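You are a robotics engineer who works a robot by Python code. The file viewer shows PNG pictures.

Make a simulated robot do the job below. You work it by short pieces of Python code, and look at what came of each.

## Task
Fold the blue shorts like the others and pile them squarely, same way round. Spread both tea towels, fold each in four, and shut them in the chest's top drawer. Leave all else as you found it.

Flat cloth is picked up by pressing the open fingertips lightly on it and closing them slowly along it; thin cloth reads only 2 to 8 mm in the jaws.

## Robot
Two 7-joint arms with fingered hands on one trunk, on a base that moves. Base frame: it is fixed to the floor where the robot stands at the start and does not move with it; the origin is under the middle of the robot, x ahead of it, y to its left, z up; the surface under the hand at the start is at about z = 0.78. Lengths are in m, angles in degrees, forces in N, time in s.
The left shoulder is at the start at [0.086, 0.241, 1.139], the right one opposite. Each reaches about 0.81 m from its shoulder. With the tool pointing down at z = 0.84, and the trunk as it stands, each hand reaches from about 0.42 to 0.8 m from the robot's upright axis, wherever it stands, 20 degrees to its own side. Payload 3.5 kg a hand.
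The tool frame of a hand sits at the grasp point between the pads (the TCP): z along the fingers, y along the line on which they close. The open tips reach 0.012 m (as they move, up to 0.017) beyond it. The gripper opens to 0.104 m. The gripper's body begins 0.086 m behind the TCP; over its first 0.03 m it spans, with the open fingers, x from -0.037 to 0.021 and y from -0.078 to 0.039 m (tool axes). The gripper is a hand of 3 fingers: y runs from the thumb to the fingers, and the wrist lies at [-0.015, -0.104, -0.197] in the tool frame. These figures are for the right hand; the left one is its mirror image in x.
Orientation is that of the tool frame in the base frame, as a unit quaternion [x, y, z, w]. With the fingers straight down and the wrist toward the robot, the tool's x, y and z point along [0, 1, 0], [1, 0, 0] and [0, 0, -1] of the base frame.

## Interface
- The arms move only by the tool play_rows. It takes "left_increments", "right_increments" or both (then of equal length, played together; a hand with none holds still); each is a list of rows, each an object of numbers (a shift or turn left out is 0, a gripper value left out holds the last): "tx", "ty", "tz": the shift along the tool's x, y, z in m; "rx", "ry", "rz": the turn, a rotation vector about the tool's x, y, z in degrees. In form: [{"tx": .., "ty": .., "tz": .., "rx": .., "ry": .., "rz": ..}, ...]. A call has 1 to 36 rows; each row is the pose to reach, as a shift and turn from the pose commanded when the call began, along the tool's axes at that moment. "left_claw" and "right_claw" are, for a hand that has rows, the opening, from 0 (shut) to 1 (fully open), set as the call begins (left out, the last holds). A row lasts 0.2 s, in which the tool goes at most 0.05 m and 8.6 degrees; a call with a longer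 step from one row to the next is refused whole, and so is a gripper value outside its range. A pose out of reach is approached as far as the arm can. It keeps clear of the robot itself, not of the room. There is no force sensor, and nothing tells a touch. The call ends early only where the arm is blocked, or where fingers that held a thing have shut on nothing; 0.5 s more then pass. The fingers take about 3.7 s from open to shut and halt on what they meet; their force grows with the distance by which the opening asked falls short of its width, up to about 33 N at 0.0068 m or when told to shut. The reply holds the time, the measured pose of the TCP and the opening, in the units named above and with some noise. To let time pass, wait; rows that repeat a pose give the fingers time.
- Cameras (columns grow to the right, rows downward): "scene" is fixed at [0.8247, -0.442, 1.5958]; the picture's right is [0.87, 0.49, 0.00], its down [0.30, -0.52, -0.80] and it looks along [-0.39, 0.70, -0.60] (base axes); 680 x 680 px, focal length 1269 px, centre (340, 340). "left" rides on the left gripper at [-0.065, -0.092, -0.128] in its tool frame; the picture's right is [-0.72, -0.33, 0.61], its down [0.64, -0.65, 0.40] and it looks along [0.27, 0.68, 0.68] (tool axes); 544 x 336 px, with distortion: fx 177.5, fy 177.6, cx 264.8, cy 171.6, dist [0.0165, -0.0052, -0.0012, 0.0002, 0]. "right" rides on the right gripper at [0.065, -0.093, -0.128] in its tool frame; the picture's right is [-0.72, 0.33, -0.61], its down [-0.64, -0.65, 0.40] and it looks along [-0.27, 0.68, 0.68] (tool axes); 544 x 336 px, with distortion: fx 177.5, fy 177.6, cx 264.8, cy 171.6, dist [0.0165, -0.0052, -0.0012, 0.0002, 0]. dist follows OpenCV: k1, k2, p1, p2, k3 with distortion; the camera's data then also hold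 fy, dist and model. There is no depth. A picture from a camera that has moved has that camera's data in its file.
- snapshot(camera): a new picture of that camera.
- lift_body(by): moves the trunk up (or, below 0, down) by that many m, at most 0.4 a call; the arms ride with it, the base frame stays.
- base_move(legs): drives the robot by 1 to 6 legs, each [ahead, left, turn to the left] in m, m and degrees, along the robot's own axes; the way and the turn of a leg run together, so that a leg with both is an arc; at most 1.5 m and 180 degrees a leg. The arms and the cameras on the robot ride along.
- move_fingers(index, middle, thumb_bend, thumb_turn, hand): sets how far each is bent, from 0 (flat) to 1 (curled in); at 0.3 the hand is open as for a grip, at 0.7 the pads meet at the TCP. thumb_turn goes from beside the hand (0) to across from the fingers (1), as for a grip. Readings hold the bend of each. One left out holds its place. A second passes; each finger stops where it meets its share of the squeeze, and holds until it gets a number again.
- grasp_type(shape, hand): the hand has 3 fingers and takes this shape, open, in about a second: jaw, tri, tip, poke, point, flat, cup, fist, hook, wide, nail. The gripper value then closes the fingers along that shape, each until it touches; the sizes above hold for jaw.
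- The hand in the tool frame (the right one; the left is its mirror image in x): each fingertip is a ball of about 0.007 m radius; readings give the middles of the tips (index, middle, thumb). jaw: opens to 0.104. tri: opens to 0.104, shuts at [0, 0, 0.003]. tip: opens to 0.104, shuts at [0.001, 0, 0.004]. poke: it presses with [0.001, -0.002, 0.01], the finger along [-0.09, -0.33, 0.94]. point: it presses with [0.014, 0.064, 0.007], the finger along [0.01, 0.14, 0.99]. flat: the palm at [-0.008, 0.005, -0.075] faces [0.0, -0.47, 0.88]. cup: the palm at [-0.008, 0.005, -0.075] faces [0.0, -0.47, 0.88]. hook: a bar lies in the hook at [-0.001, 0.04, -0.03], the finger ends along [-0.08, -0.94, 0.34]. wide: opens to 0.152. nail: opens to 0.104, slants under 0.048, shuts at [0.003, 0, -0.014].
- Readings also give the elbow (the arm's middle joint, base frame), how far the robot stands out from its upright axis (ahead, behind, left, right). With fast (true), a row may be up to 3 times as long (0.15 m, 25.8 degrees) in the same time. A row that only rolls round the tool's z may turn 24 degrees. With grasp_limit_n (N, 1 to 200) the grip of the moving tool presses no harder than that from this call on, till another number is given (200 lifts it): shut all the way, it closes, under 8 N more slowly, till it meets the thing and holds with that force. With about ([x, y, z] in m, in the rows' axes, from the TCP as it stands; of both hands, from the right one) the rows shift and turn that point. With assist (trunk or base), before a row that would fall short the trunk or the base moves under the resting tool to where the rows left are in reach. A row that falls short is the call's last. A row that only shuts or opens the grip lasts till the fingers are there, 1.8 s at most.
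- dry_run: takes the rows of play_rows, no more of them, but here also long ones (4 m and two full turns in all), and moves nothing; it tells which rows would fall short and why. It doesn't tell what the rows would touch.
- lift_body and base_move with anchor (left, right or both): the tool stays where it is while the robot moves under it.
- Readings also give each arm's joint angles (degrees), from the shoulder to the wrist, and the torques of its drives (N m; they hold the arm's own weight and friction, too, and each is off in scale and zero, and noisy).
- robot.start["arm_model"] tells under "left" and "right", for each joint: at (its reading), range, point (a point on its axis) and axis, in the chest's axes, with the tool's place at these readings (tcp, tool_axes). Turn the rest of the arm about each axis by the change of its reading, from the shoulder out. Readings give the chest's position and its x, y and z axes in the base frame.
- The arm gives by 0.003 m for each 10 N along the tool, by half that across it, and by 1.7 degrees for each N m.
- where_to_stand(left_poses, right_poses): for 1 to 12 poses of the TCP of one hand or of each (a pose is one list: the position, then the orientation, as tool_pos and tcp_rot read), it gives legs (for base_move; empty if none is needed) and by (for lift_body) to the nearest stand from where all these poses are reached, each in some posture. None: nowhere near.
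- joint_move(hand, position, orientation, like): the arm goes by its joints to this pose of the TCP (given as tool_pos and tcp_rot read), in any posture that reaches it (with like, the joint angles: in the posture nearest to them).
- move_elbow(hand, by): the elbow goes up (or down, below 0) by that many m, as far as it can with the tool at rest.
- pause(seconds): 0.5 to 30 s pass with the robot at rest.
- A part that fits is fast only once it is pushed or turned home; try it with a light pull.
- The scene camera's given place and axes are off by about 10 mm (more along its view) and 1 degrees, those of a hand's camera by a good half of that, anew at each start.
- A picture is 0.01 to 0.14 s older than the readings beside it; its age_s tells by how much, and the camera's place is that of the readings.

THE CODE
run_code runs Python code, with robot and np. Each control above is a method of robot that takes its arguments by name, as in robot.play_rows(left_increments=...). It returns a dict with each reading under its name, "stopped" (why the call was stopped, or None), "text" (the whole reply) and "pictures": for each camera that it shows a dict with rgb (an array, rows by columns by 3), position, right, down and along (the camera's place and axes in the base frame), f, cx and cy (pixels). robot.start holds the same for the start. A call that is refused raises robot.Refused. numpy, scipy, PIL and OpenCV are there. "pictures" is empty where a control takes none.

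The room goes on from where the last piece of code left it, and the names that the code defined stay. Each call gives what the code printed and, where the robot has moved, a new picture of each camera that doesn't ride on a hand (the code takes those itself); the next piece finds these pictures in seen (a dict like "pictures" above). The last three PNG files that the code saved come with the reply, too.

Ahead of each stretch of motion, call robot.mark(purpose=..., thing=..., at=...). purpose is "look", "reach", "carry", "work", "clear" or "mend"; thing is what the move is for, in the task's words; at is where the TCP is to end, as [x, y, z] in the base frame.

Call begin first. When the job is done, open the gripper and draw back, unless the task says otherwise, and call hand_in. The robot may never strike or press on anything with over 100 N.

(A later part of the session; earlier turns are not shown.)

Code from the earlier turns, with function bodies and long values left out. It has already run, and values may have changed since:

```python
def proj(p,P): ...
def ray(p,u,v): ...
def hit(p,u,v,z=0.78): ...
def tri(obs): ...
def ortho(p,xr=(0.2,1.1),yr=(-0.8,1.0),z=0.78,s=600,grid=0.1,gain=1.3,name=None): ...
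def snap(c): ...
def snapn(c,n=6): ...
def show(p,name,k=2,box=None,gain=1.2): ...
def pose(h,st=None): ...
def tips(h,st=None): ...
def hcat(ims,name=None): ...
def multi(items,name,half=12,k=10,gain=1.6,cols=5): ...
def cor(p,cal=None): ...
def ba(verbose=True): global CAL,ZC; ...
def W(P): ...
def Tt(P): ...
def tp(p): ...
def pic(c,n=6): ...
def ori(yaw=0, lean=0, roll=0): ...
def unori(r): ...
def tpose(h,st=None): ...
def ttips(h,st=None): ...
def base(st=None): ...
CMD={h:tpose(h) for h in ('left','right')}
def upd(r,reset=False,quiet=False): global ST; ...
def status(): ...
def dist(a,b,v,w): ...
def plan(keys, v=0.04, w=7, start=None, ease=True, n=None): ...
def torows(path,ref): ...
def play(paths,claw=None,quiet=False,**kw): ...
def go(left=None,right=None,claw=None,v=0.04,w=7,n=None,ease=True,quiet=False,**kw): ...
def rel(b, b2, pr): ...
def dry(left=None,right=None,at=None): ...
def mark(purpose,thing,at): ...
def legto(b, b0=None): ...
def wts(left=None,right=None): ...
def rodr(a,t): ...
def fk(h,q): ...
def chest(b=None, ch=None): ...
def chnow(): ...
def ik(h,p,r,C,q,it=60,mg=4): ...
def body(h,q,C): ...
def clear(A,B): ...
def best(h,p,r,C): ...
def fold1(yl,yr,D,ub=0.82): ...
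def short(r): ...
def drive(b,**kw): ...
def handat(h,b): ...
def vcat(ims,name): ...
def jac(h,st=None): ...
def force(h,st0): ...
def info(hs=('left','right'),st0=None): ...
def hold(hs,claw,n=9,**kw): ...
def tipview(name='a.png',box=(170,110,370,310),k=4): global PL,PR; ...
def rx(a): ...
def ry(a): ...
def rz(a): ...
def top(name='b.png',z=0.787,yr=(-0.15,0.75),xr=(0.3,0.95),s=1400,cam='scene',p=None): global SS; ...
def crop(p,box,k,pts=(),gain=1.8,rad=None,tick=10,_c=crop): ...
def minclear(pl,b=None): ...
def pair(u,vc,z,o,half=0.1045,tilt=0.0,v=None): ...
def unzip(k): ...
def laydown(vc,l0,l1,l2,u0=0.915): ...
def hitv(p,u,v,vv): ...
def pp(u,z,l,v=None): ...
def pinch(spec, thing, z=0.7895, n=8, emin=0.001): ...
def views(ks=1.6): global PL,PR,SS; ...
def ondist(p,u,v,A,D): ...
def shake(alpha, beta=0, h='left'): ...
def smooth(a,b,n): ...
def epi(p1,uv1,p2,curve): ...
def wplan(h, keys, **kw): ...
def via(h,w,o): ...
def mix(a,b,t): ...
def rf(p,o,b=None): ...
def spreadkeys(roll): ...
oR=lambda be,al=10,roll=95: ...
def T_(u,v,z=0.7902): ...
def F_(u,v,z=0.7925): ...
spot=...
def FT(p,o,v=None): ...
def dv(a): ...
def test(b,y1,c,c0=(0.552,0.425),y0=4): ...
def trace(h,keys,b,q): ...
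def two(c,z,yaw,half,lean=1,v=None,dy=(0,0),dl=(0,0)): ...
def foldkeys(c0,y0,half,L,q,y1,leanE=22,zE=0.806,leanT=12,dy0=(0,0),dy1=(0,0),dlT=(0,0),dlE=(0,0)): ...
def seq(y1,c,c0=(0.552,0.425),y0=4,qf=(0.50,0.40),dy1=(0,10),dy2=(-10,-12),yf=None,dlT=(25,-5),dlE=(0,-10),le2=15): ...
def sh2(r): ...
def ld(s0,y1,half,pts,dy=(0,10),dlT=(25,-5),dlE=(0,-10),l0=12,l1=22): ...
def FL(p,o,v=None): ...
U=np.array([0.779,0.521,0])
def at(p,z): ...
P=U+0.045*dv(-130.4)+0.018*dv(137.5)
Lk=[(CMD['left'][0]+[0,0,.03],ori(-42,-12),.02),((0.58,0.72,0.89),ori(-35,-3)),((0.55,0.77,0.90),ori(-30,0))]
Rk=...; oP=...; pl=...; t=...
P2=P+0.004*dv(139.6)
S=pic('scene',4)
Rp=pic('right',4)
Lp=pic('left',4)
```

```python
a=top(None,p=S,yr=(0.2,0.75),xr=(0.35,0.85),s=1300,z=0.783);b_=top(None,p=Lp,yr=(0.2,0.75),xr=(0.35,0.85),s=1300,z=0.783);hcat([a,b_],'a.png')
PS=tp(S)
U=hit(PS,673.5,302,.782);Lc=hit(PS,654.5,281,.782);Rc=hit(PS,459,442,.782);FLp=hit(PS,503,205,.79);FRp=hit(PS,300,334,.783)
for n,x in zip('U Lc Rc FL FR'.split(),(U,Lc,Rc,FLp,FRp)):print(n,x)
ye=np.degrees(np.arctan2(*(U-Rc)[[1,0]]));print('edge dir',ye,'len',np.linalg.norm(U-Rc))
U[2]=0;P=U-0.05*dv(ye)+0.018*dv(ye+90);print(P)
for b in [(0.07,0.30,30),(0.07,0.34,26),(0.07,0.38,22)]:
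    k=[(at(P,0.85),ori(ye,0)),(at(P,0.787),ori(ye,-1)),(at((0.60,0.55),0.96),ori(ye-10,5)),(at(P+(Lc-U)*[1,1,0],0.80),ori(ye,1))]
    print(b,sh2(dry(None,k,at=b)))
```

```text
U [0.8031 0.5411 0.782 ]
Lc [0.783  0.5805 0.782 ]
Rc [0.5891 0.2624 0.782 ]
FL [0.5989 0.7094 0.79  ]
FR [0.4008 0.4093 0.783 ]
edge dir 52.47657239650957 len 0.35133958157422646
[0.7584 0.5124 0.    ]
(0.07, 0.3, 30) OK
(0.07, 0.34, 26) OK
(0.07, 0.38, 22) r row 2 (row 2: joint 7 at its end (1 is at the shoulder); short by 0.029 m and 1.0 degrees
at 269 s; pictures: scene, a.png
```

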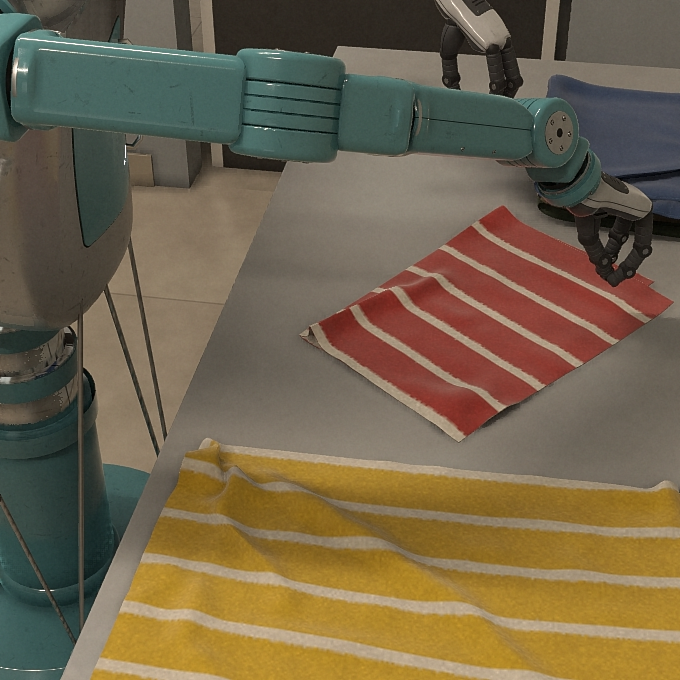

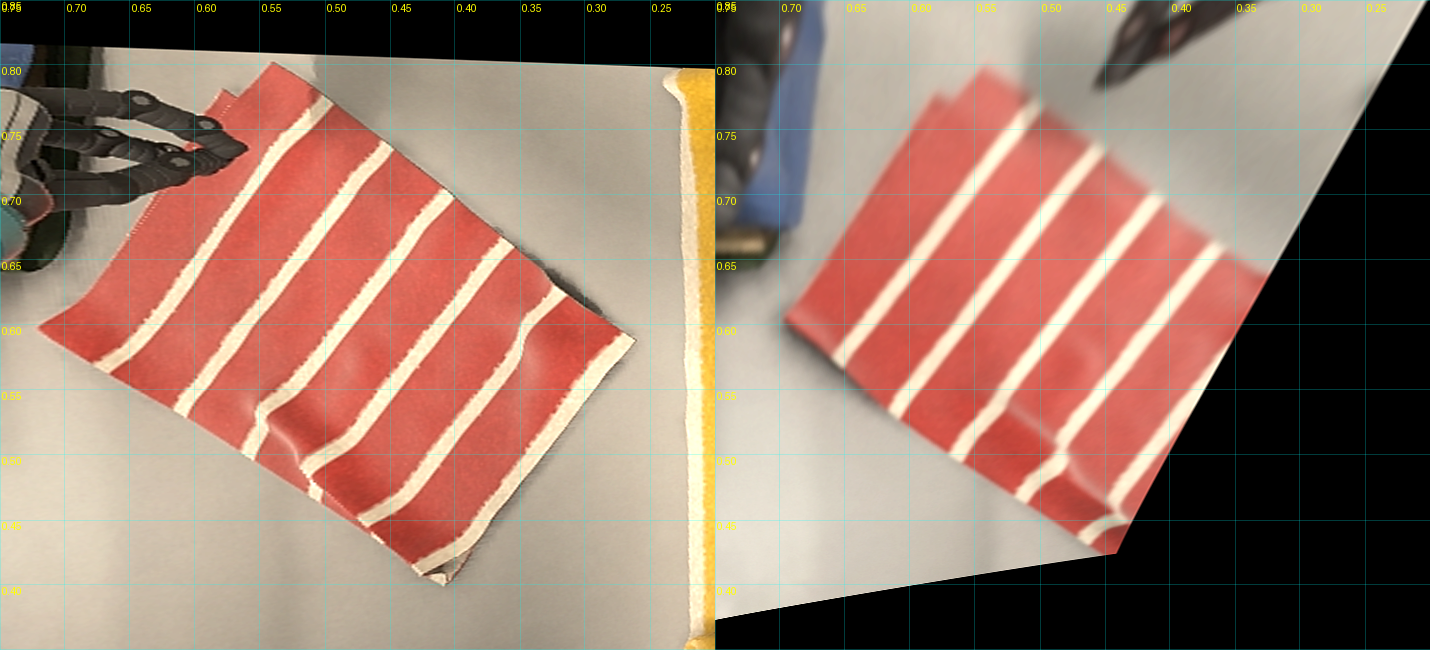

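```python
b=(0.068,0.32,28)
mark('mend','red tea towel',CMD['right'][0]);drive(b,anchor='right')
oP=ori(ye,-0.5)
Rk=[(at(P,0.815),oP,.03)]
t=sh2(dry(None,Rk+[(at(P,0.787),oP)]));print(t)
if t=='OK':
    mark('mend','red tea towel',at(P,0.7895));go(None,Rk,claw={'right':.5},n=9,quiet=True)
    S=pic('scene',4);Rp=pic('right',4);Lp=pic('left',4)
    hcat([spot(S,'right',r=.08),spot(Rp,'right',r=.08)],'a.png');status()
```

```text
left [0.4439 0.7843 0.9008] [-6.8 -0.4 -0. ] err mm [0. 0. 0.] w 0.037 tipz [0.8964 0.8962 0.8978] elb [0.07 0.86 1.05]
right [0.7198 0.5073 0.8386] [28.3  2.4  0.1] err mm [0. 0. 0.] w 0.0 tipz [0.8349 0.8336 0.838 ] elb [0.55 0.21 1.16]
t 273.7 base [ 0.0651  0.325  28.1   ] chest [0.1241 0.3534 1.1427]
clock: 273.7
OK
left [0.4441 0.7842 0.9007] [-6.8 -0.4 -0. ] err mm [ 0.2 -0.1 -0.1] w 0.037 tipz [0.8963 0.8961 0.8977] elb [0.07 0.86 1.05]
right [0.7584 0.5128 0.8142] [52.5 -0.5 -0.1] err mm [-0.   0.4 -0.8] w 0.0517 tipz [0.81   0.8101 0.8118] elb [0.55 0.21 1.11]
t 275.9 base [ 0.0652  0.3249 28.1   ] chest [0.1241 0.3533 1.1432]
at 276 s; pictures: scene, a.png
```

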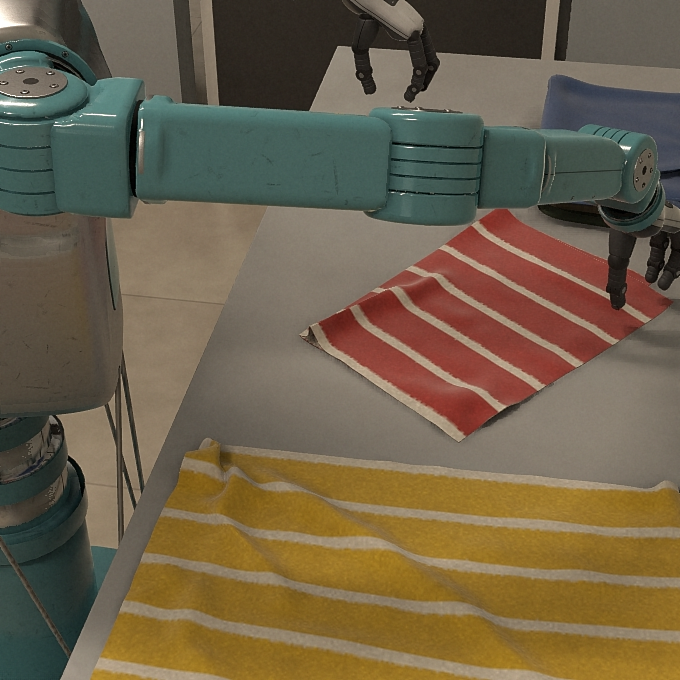

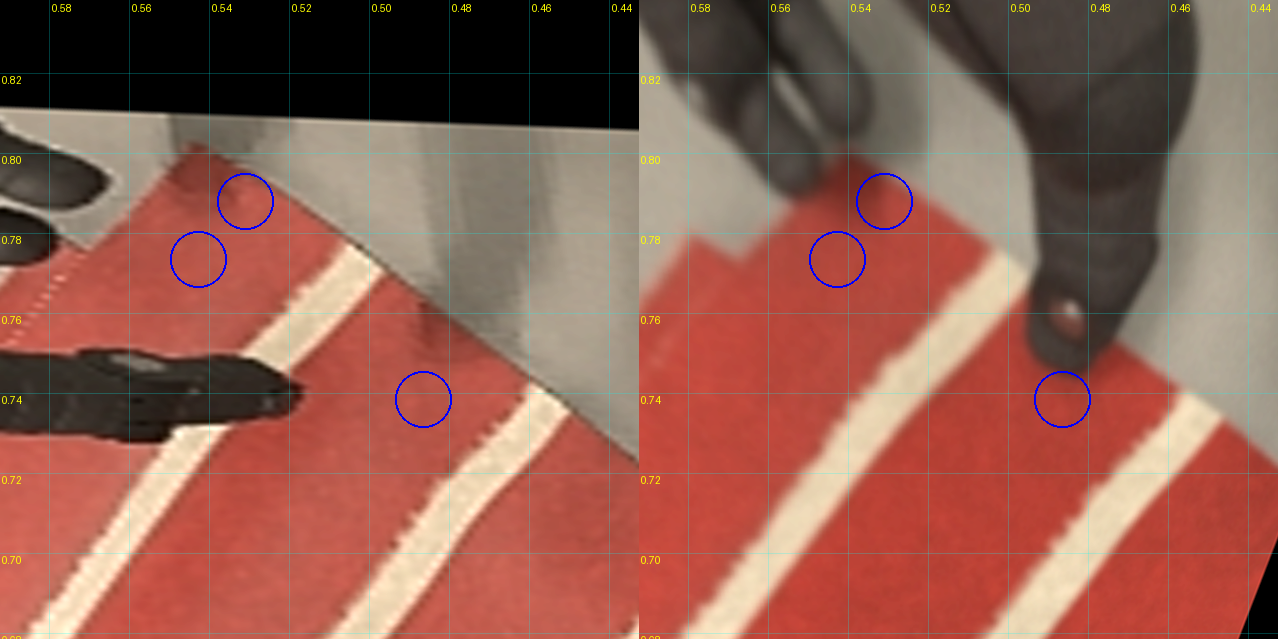

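```python
oP=ori(ye,0)
if pinch({'right':(P,oP)},'red tea towel',z=0.789,n=9):
    Rp0=pic('right',3)
    go(None,[(at(P+0.008*dv(ye+90),0.83),ori(ye-2,1),.015)],quiet=True)
S=pic('scene',4);Rp=pic('right',4);Lp=pic('left',4)
crop(S,(400,180,680,450),3,gain=1.8).save('a.png');show(Lp,'b.png',2);show(Rp,'c.png',2);status()
```

```text
right cmdz 0.7890 err [0.6 0.6 3.7] w 0.0515 tips [[33.0, 3.9], [33.3, 4.0], [-33.5, 3.8]] low [0.782  0.7818 0.7817] F 
  right cmdz 0.7890 err [0.7 0.8 3.8] w 0.0 tips [[2.2, 3.1], [-0.6, 3.4], [-10.5, 3.1]] low [0.7827 0.7824 0.7827] F 
left [0.444  0.7841 0.9008] [-6.8 -0.4 -0. ] err mm [ 0.2 -0.2  0. ] w 0.037 tipz [0.8964 0.8962 0.8978] elb [0.07 0.86 1.05]
right [0.7521 0.5175 0.8294] [50.7  0.8  0.1] err mm [ 0.1  0.2 -0.6] w 0.0 tipz [0.8263 0.826  0.8262] elb [0.55 0.21 1.12]
t 282.6 base [ 0.0652  0.3249 28.1   ] chest [0.1242 0.3531 1.1433]
at 283 s; pictures: scene, a.png, b.png, c.png
```

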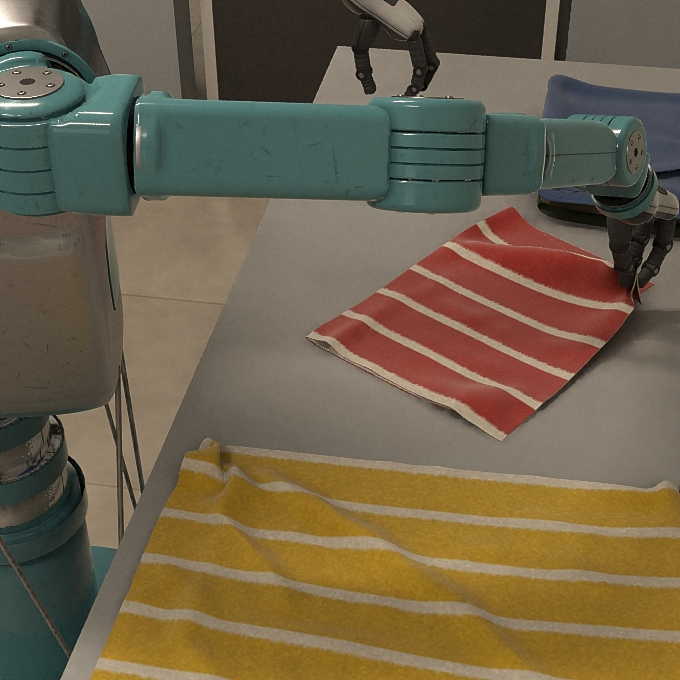

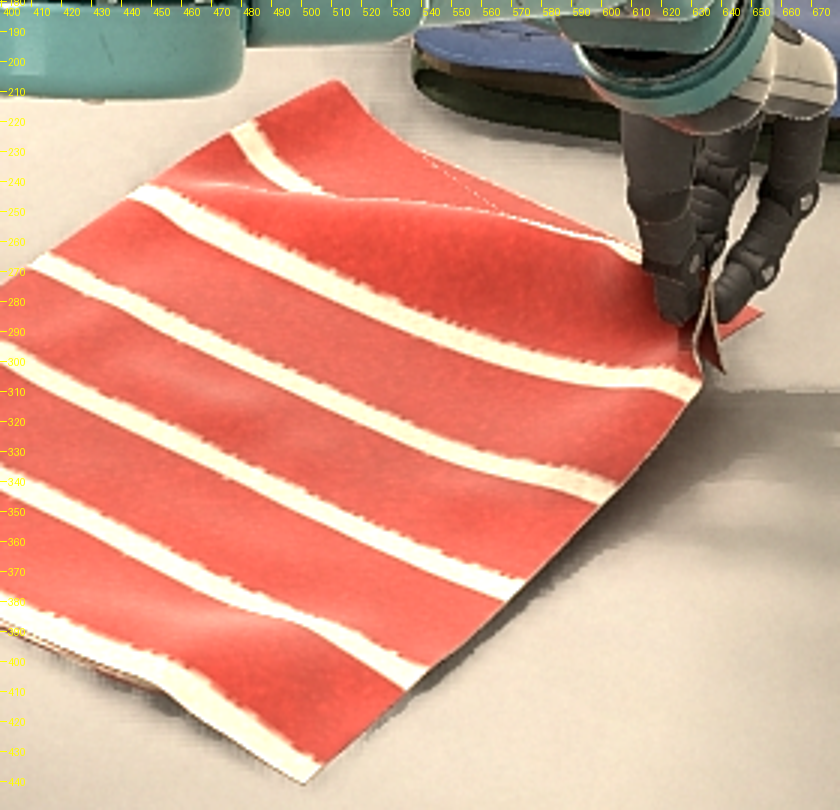

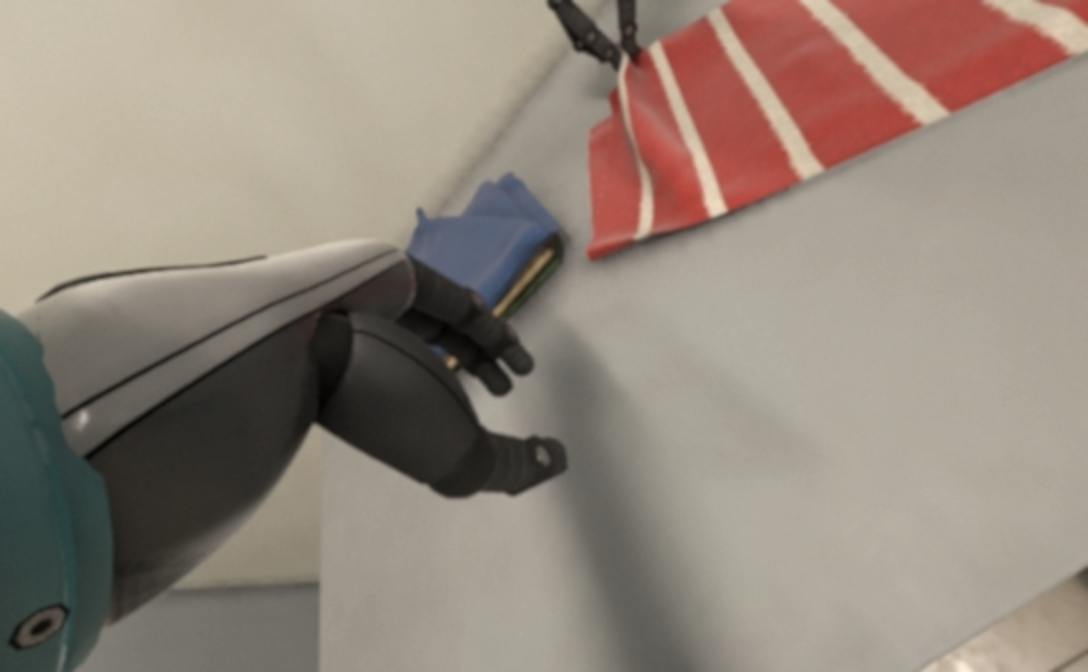

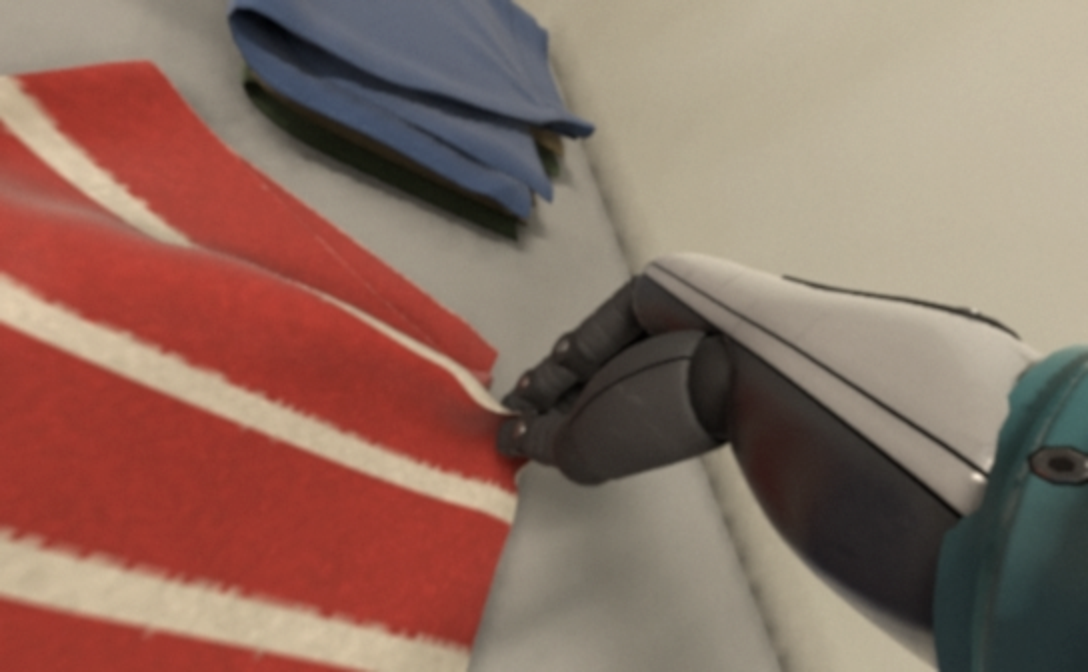

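```python
S=pic('scene',12)
crop(S,(295,310,555,460),4,gain=2.0).save('a.png')
top('b.png',p=S,yr=(0.2,0.75),xr=(0.35,0.85),s=1500,z=0.783)
```

```text
at 283 s; pictures: a.png, b.png
```

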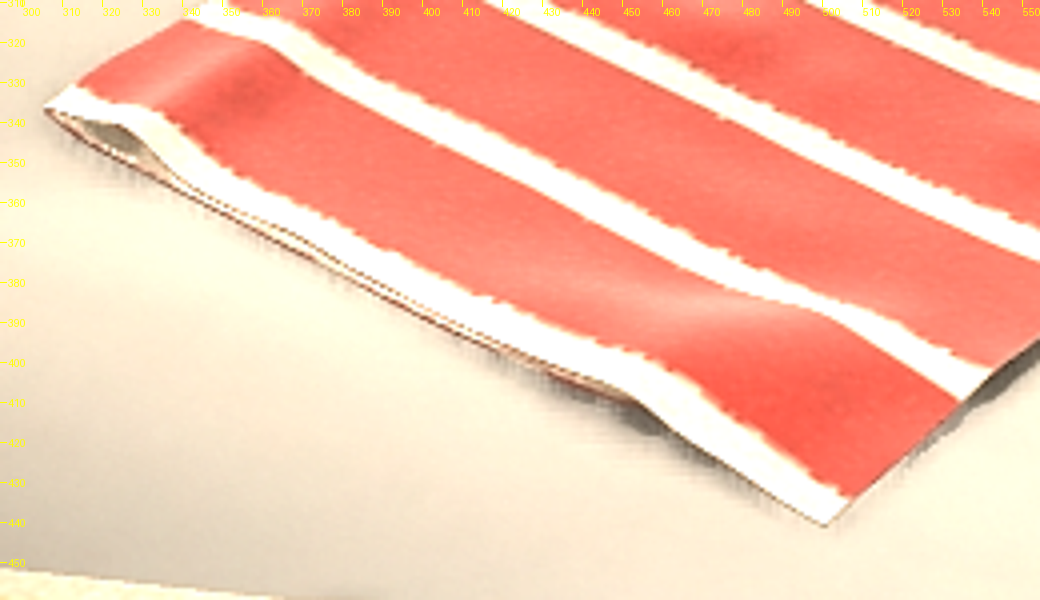

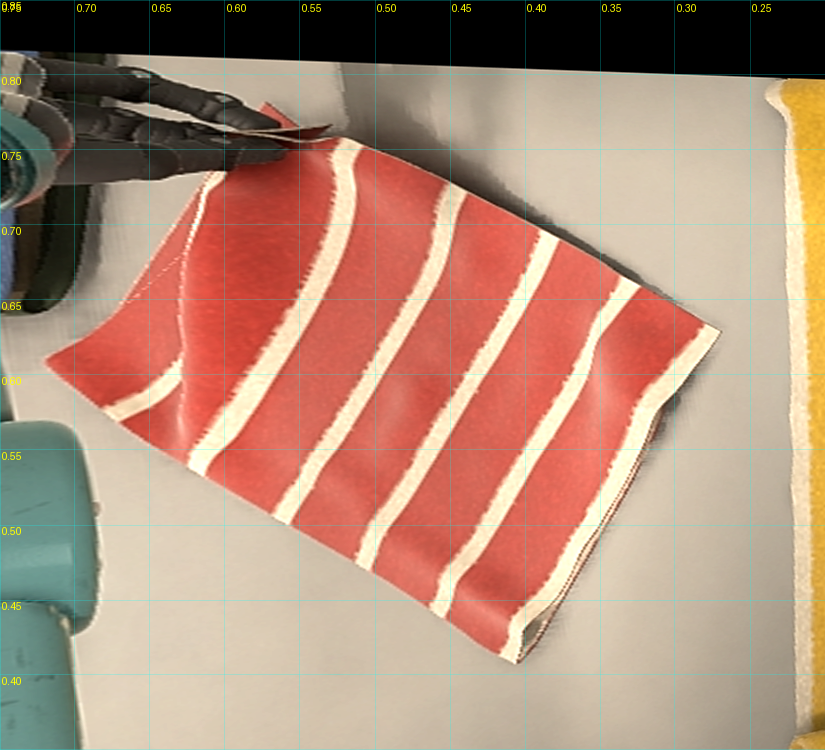

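```python
T1=np.array([0.774,0.521,0.80])
Rk=[((0.768,0.526,0.822),ori(54,3),.012),(T1,ori(56,3),.01)]
Rk2=[(T1+[0,0,.002],ori(56,2),.0004),(T1+[-0.004,0,.03],ori(55,1),.015)]
t=sh2(dry(None,Rk+Rk2));print(t)
if t=='OK':
    mark('mend','red tea towel',T1);go(None,Rk,quiet=True)
    mark('clear','red tea towel',Rk2[-1][0]);go(None,Rk2,claw={'right':.5},quiet=True,ease=False)
    S=pic('scene',6);Rp=pic('right',4);Lp=pic('left',4)
    top('a.png',p=S,yr=(0.2,0.75),xr=(0.35,0.85),s=1500,z=0.783);show(Rp,'c.png',2);status()
```

```text
r row 2, 3, 4 (row 2: joint 7 at its end (1 is at the shoulder); short by 0.023 m and 2.0 degrees
at 283 s; pictures: scene
```

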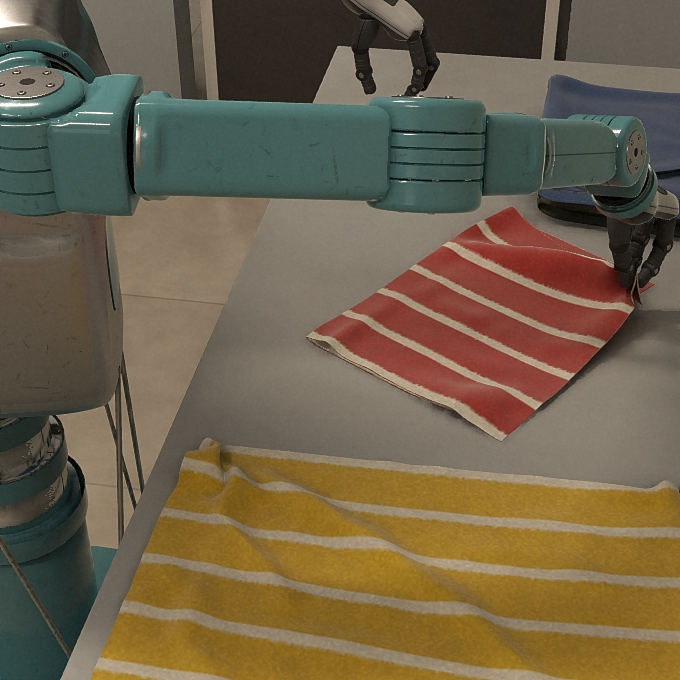

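```python
Rk=[((0.768,0.526,0.822),ori(50,3),.012),(T1,ori(49,4),.01)]
Rk2=[(T1+[0,0,.002],ori(49,3),.0004),(T1+[-0.004,0,.03],ori(49,1),.015)]
t=sh2(dry(None,Rk+Rk2));print(t)
if t=='OK':
    mark('mend','red tea towel',T1);go(None,Rk,quiet=True)
    mark('clear','red tea towel',Rk2[-1][0]);go(None,Rk2,claw={'right':.5},quiet=True,ease=False)
    S=pic('scene',6);Rp=pic('right',4);Lp=pic('left',4)
    top('a.png',p=S,yr=(0.2,0.75),xr=(0.35,0.85),s=1500,z=0.783);show(Rp,'c.png',2);status()
```

```text
OK
left [0.444  0.7841 0.9006] [-6.8 -0.4 -0. ] err mm [ 0.2 -0.2 -0.2] w 0.037 tipz [0.8962 0.896  0.8976] elb [0.07 0.86 1.05]
right [0.7699 0.5207 0.83  ] [49.2  1.   0.2] err mm [-0.1 -0.3 -0. ] w 0.0517 tipz [0.826  0.8263 0.8263] elb [0.55 0.22 1.11]
t 287.4 base [ 0.0652  0.3249 28.1   ] chest [0.1242 0.3532 1.1432]
at 287 s; pictures: scene, a.png, c.png
```

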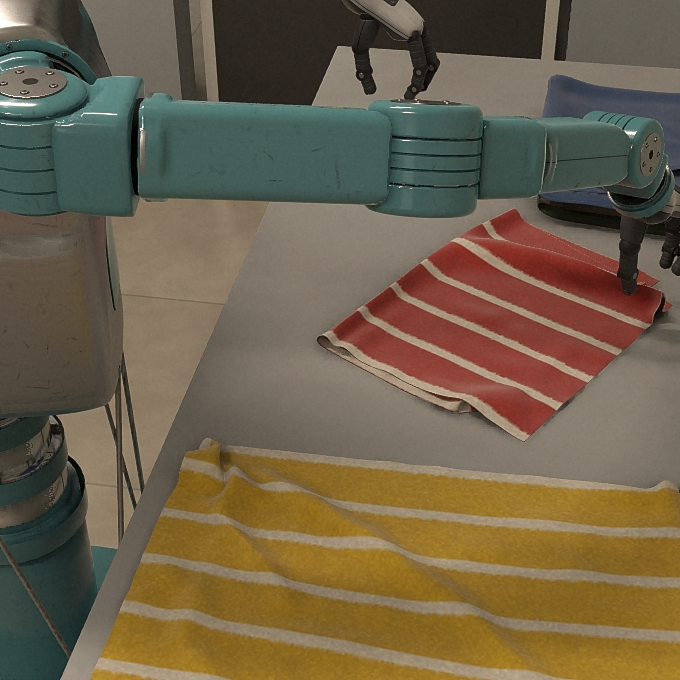

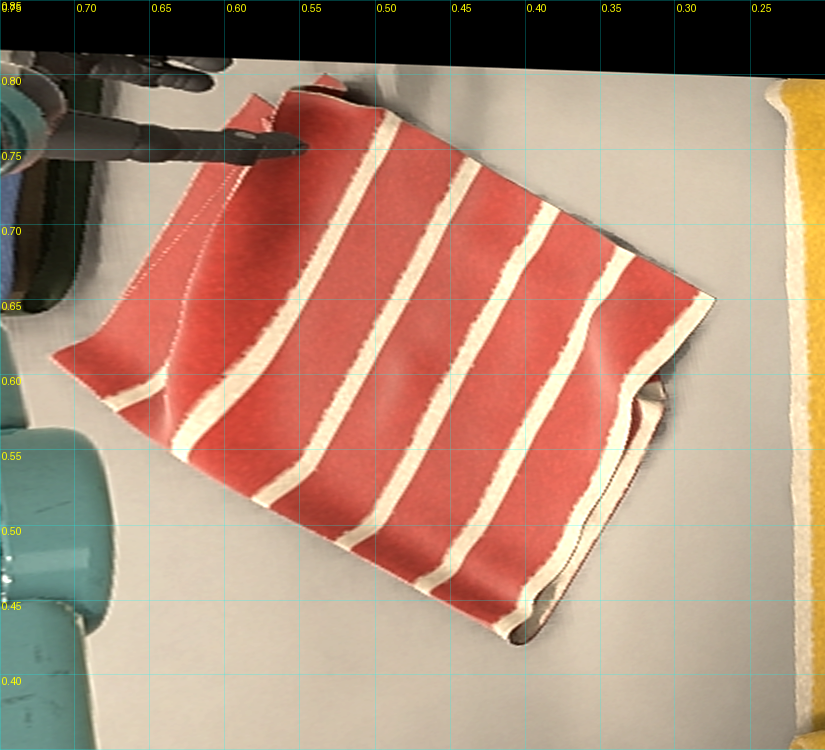

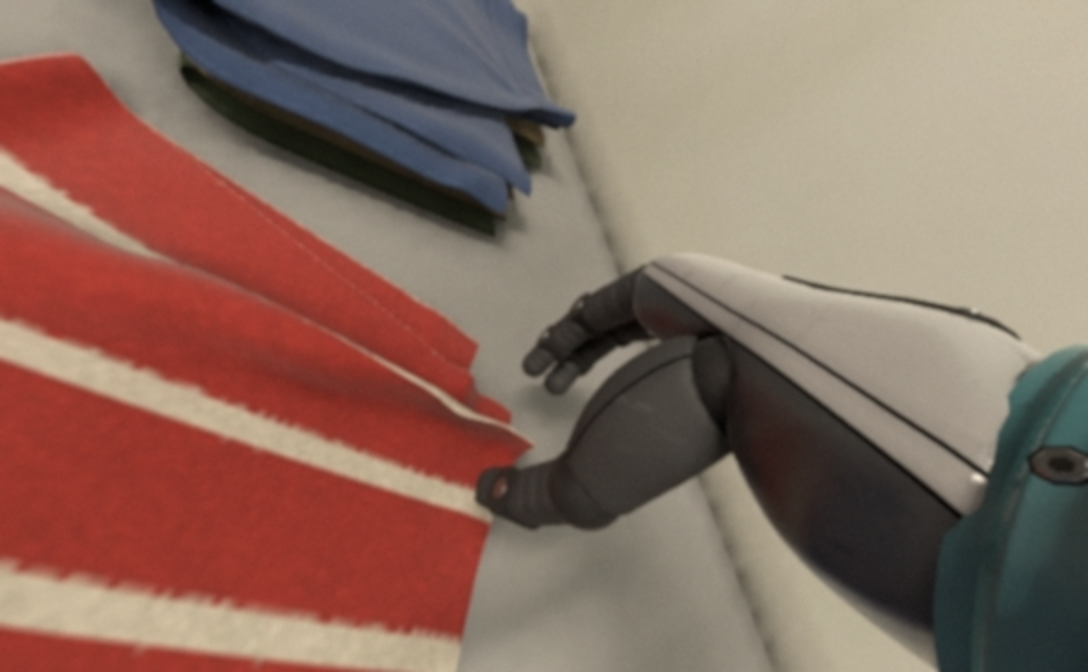

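```python
S=pic('scene',12)
crop(S,(420,370,540,450),8,gain=1.5).save('a.png')
crop(S,(560,230,680,350),7,gain=1.8).save('b.png')
```

```text
at 287 s; pictures: a.png, b.png
```

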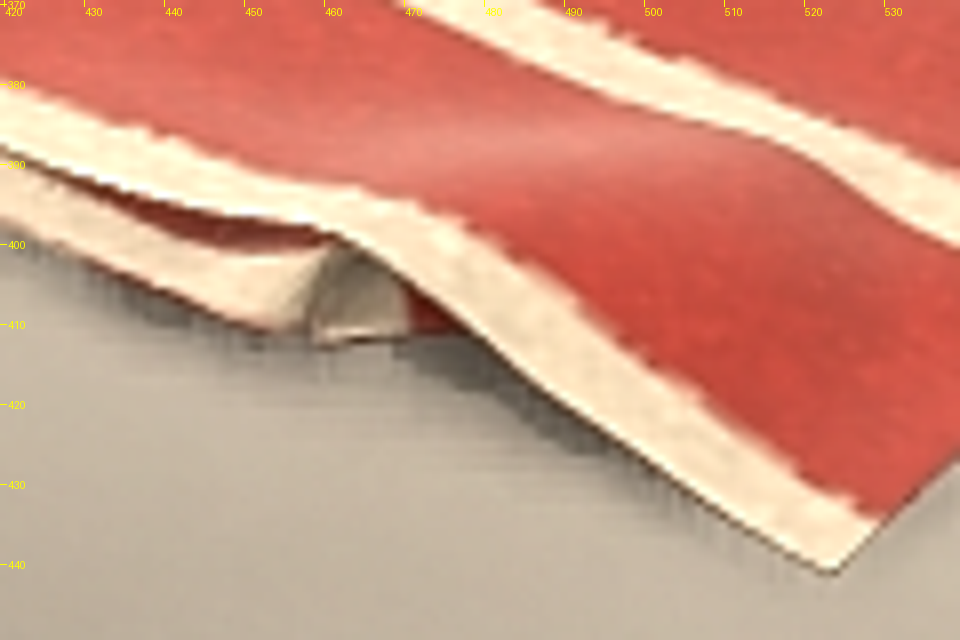

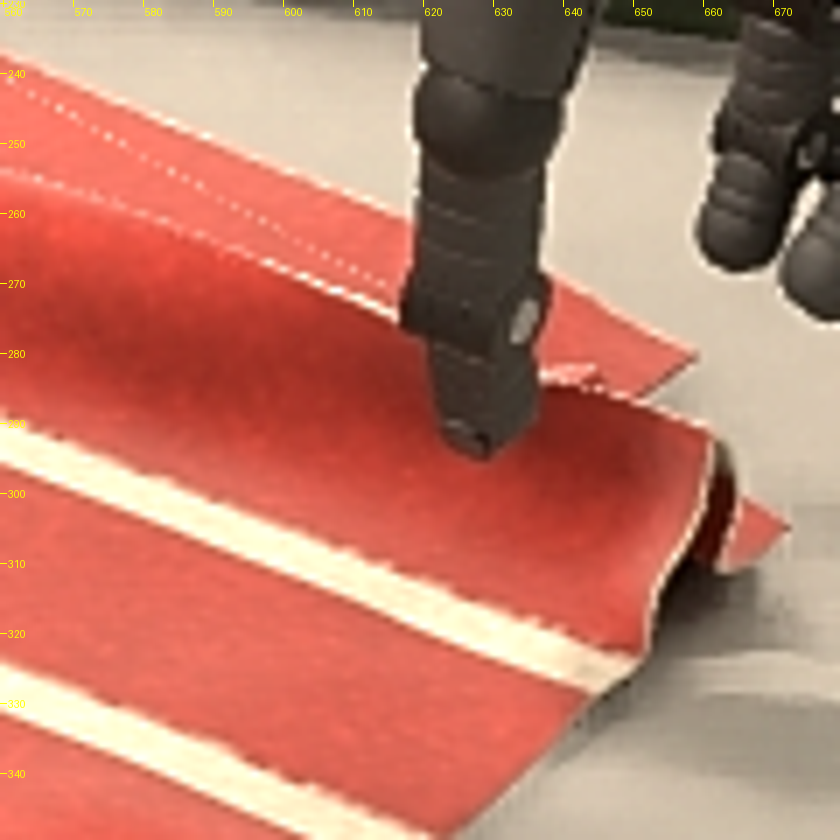

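```python
def two(c,z,yaw,half,lean=1,v=None,dy=(0,0),dl=(0,0),roll=0):
    c=np.array([c[0],c[1],z],float);d=dv(yaw+90)*half
    return ((c+d,ori(yaw+dy[0],lean+dl[0],-roll))+((v,) if v else ()),(c-d,ori(yaw+dy[1],lean+dl[1],roll))+((v,) if v else ()))
gL=np.array([0.515,0.547,0])+0.015*dv(-31);gR=np.array([0.695,0.4435,0])-0.018*dv(-31)
c0=(gL+gR)/2;half=np.linalg.norm(gL-gR)/2;y0=np.degrees(np.arctan2(*(gL-gR)[[1,0]]))-90;print(gL,gR,half,y0)
def fold2(c0,y0,half,L,q,y1,dy0,dy1,roll,l1=12):
    s=np.array([q[0],q[1],0])+dv(y1)*(L+.012);zt=0.78+L+0.035;dy0,dy1=np.array(dy0),np.array(dy1)
    up=[two(c0,0.78+0.35*L,y0,half,2,v=.022,dy=dy0,roll=roll),two(c0*.7+s*.3,0.78+0.9*L,y0*.7+y1*.3,half,5,dy=dy0*.7+dy1*.3,roll=roll),two(s,zt,y1,half,8,dy=dy1,roll=roll)]
    dn=[two(s-dv(y1)*(L+.012)*f,z,y1,half,8+(l1-8)*f,dy=dy1,roll=roll) for f,z in [(.13,zt-.035),(.43,zt-.075),(.73,0.78+L*.46),(1,0.808)]]
    return up,dn
for dy0,roll in [((-16,-1),3),((-20,-3),3),((-14,2),3)]:
    pre=[two(c0,0.83,y0,half,0,dy=dy0,roll=roll),two(c0,0.789,y0,half,0,dy=dy0,roll=roll)]
    up,dn=fold2(c0,y0,half,0.175,(0.51,0.46),28,dy0,(-8,8),roll)
    K=unzip(pre+up+dn);pl=plan(K)
    print(dy0,roll,sh2(dry(K['left'],K['right'])),minclear(pl))
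```

```text
[0.5279 0.5393 0.    ] [0.6796 0.4528 0.    ] 0.08732107044973214 60.309146931216816
(-16, -1) 3 r row 9 (row 9: joint 5 at its end (1 is at the shoulder); short by 0.035 m and 1.0 degrees 0.036
(-20, -3) 3 r row 9 (row 9: joint 5 at its end (1 is at the shoulder); short by 0.035 m and 1.0 degrees 0.037
(-14, 2) 3 r row 9 (row 9: joint 5 at its end (1 is at the shoulder); short by 0.035 m and 1.0 degrees 0.036
at 287 s; pictures: scene
```

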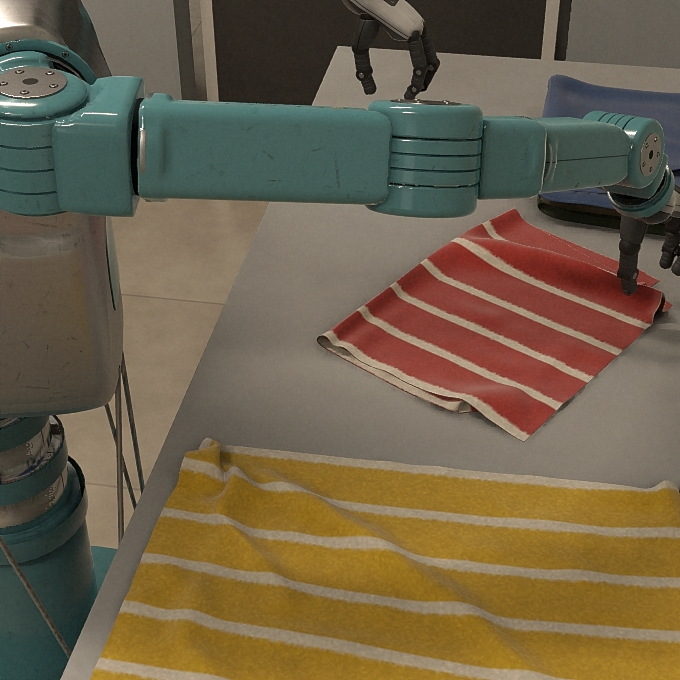

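```python
for dy0,roll,qq,y1,l1 in [((-9,4),3,(0.51,0.46),28,22),((-9,4),3,(0.55,0.45),28,15),((-9,4),3,(0.54,0.44),38,15),((-9,4),3,(0.52,0.44),20,20),((-9,4),3,(0.55,0.47),10,20)]:
    pre=[two(c0,0.83,y0,half,0,dy=dy0,roll=roll),two(c0,0.789,y0,half,0,dy=dy0,roll=roll)]
    up,dn=fold2(c0,y0,half,0.175,qq,y1,dy0,(-7,7),roll,l1)
    K=unzip(pre+up+dn);pl=plan(K)
    print(dy0,roll,qq,y1,l1,sh2(dry(K['left'],K['right'])),minclear(pl))
```

```text
(-9, 4) 3 (0.51, 0.46) 28 22 r row 8, 9 (row 8: joint 5 at its end (1 is at the shoulder); short by 0.018 m and 1.0 degrees 0.03
(-9, 4) 3 (0.55, 0.45) 28 15 r row 9 (row 9: joint 5 at its end (1 is at the shoulder); short by 0.044 m and 1.0 degrees 0.03
(-9, 4) 3 (0.54, 0.44) 38 15 OK 0.03
(-9, 4) 3 (0.52, 0.44) 20 20 r row 8, 9 (row 8: joint 5 at its end (1 is at the shoulder); short by 0.014 m and 1.0 degrees 0.004
(-9, 4) 3 (0.55, 0.47) 10 20 r row 9 (row 9: joint 3, 5 at its end (1 is at the shoulder); short by 0.023 m and 1.0 degrees 0.026
at 287 s; pictures: scene
```

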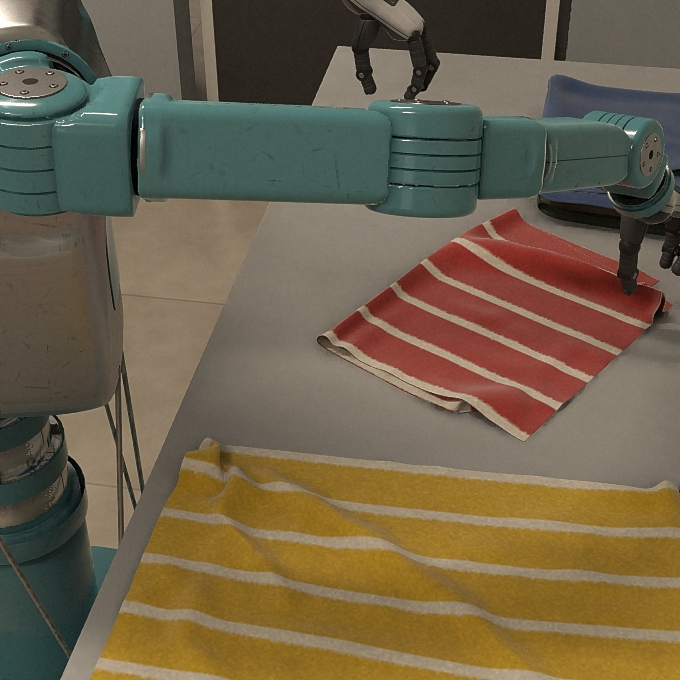

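```python
dy0=(-9,4);roll=3
pre=two(c0,0.823,y0,half,0,dy=dy0,roll=roll,v=.03)
Lk=[((0.47,0.62,0.875),ori(30,0,-2)),pre[0]];Rk=[((0.725,0.485,0.845),ori(57,0,2)),pre[1]]
pl=plan({'left':Lk,'right':Rk},v=.045);t=sh2(dry(pl['left'],pl['right']));print(t,len(pl['left']),minclear(pl))
if t=='OK':
    mark('reach','red tea towel',at(gR,0.79));play(pl,claw={'left':.5,'right':.5},quiet=True)
    S=pic('scene',4);Rp=pic('right',4);Lp=pic('left',4)
    hcat([spot(Lp,'left',z=.786,r=.08),spot(Rp,'right',z=.784,r=.08)],'a.png');show(Lp,'b.png',2);status()
```

```text
OK 11 0.03
left [0.5284 0.5388 0.8225] [51.4  0.3 -2.7] err mm [ 0.5 -0.4 -0.5] w 0.05 tipz [0.819  0.8182 0.8193] elb [0.26 0.68 0.97]
right [0.6801 0.4524 0.8233] [64.1  0.   3.2] err mm [ 0.5 -0.3  0.3] w 0.0517 tipz [0.8191 0.8185 0.8202] elb [0.56 0.12 1.14]
t 289.9 base [ 0.0652  0.3249 28.1   ] chest [0.1243 0.353  1.1428]
at 290 s; pictures: scene, a.png, b.png
```

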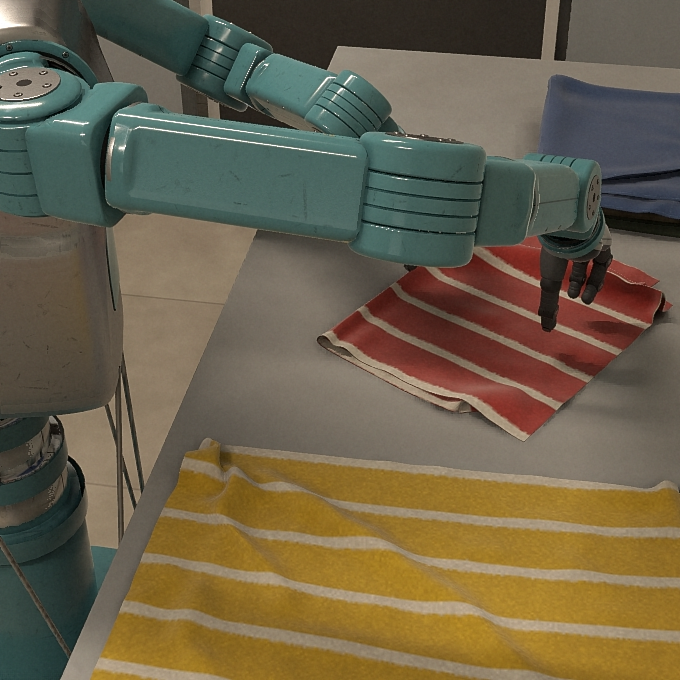

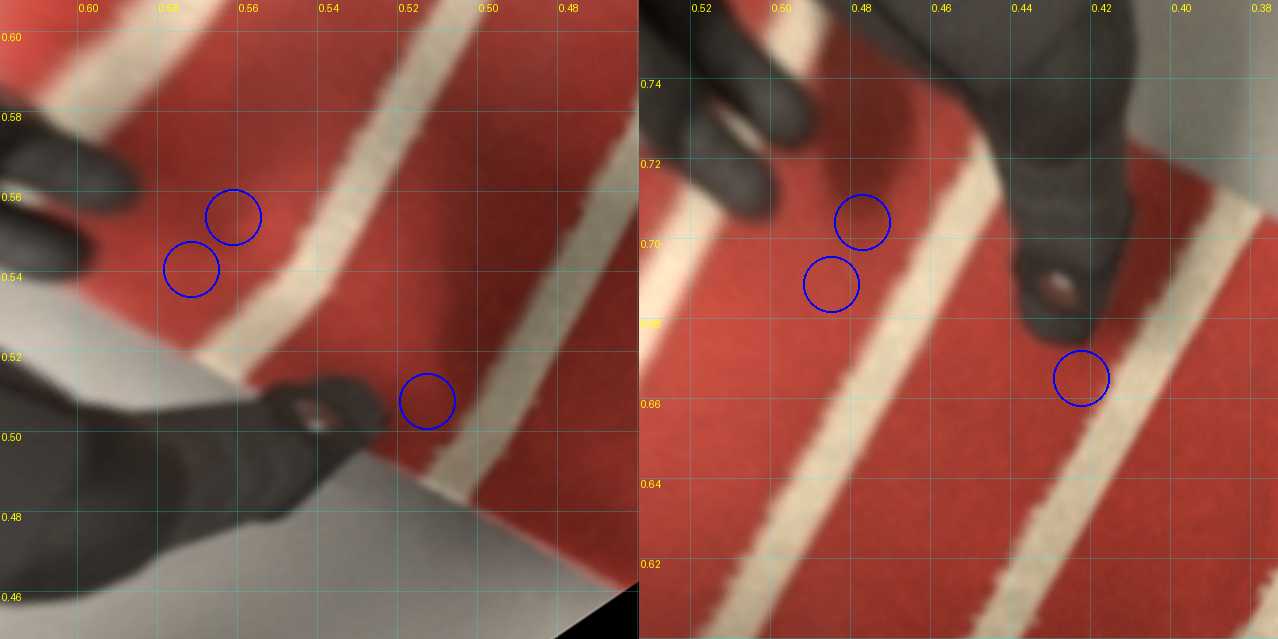

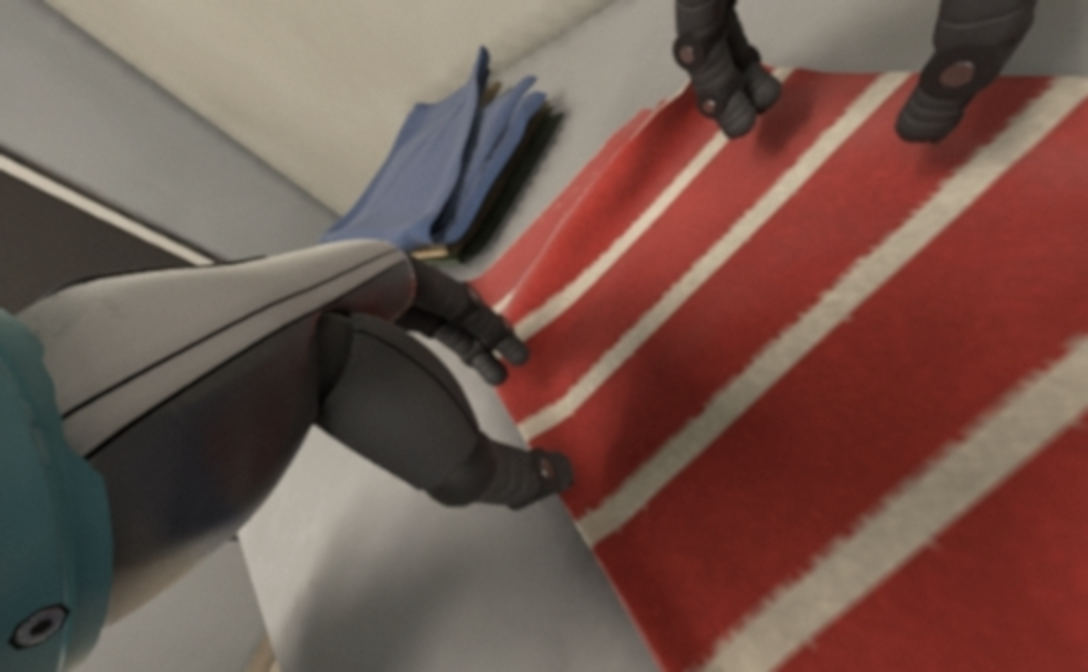

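```python
oL,oR=pre[0][1],pre[1][1];sft=0.002*dv(y0)
print(pinch({'left':(gL+sft,oL),'right':(gR+sft,oR)},'red tea towel',z=0.7898,n=9))
S=pic('scene',4);Rp=pic('right',3);Lp=pic('left',3)
top('a.png',p=S,yr=(0.2,0.75),xr=(0.35,0.85),s=1300,z=0.783);show(Lp,'b.png',2);show(Rp,'c.png',2)
```

```text
left cmdz 0.7898 err [ 0.2 -0.1  2.8] w 0.0517 tips [[33.0, 3.9], [33.9, 2.9], [-34.9, 3.2]] low [0.7822 0.7824 0.7823] F 
  right cmdz 0.7898 err [0.3 0.9 3.5] w 0.052 tips [[32.7, 4.6], [32.5, 3.0], [-33.8, 3.1]] low [0.7821 0.7828 0.7831] F 
  left cmdz 0.7898 err [ 0.7 -0.3  2.6] w 0.0 tips [[3.4, 3.9], [5.0, 2.7], [-10.7, 3.4]] low [0.7819 0.7823 0.782 ] F 
  right cmdz 0.7898 err [-0.6  1.9  3.5] w 0.0 tips [[3.1, 3.9], [2.8, 1.8], [-10.1, 2.7]] low [0.7827 0.7837 0.7835] F 
True
at 296 s; pictures: scene, a.png, b.png, c.png
```

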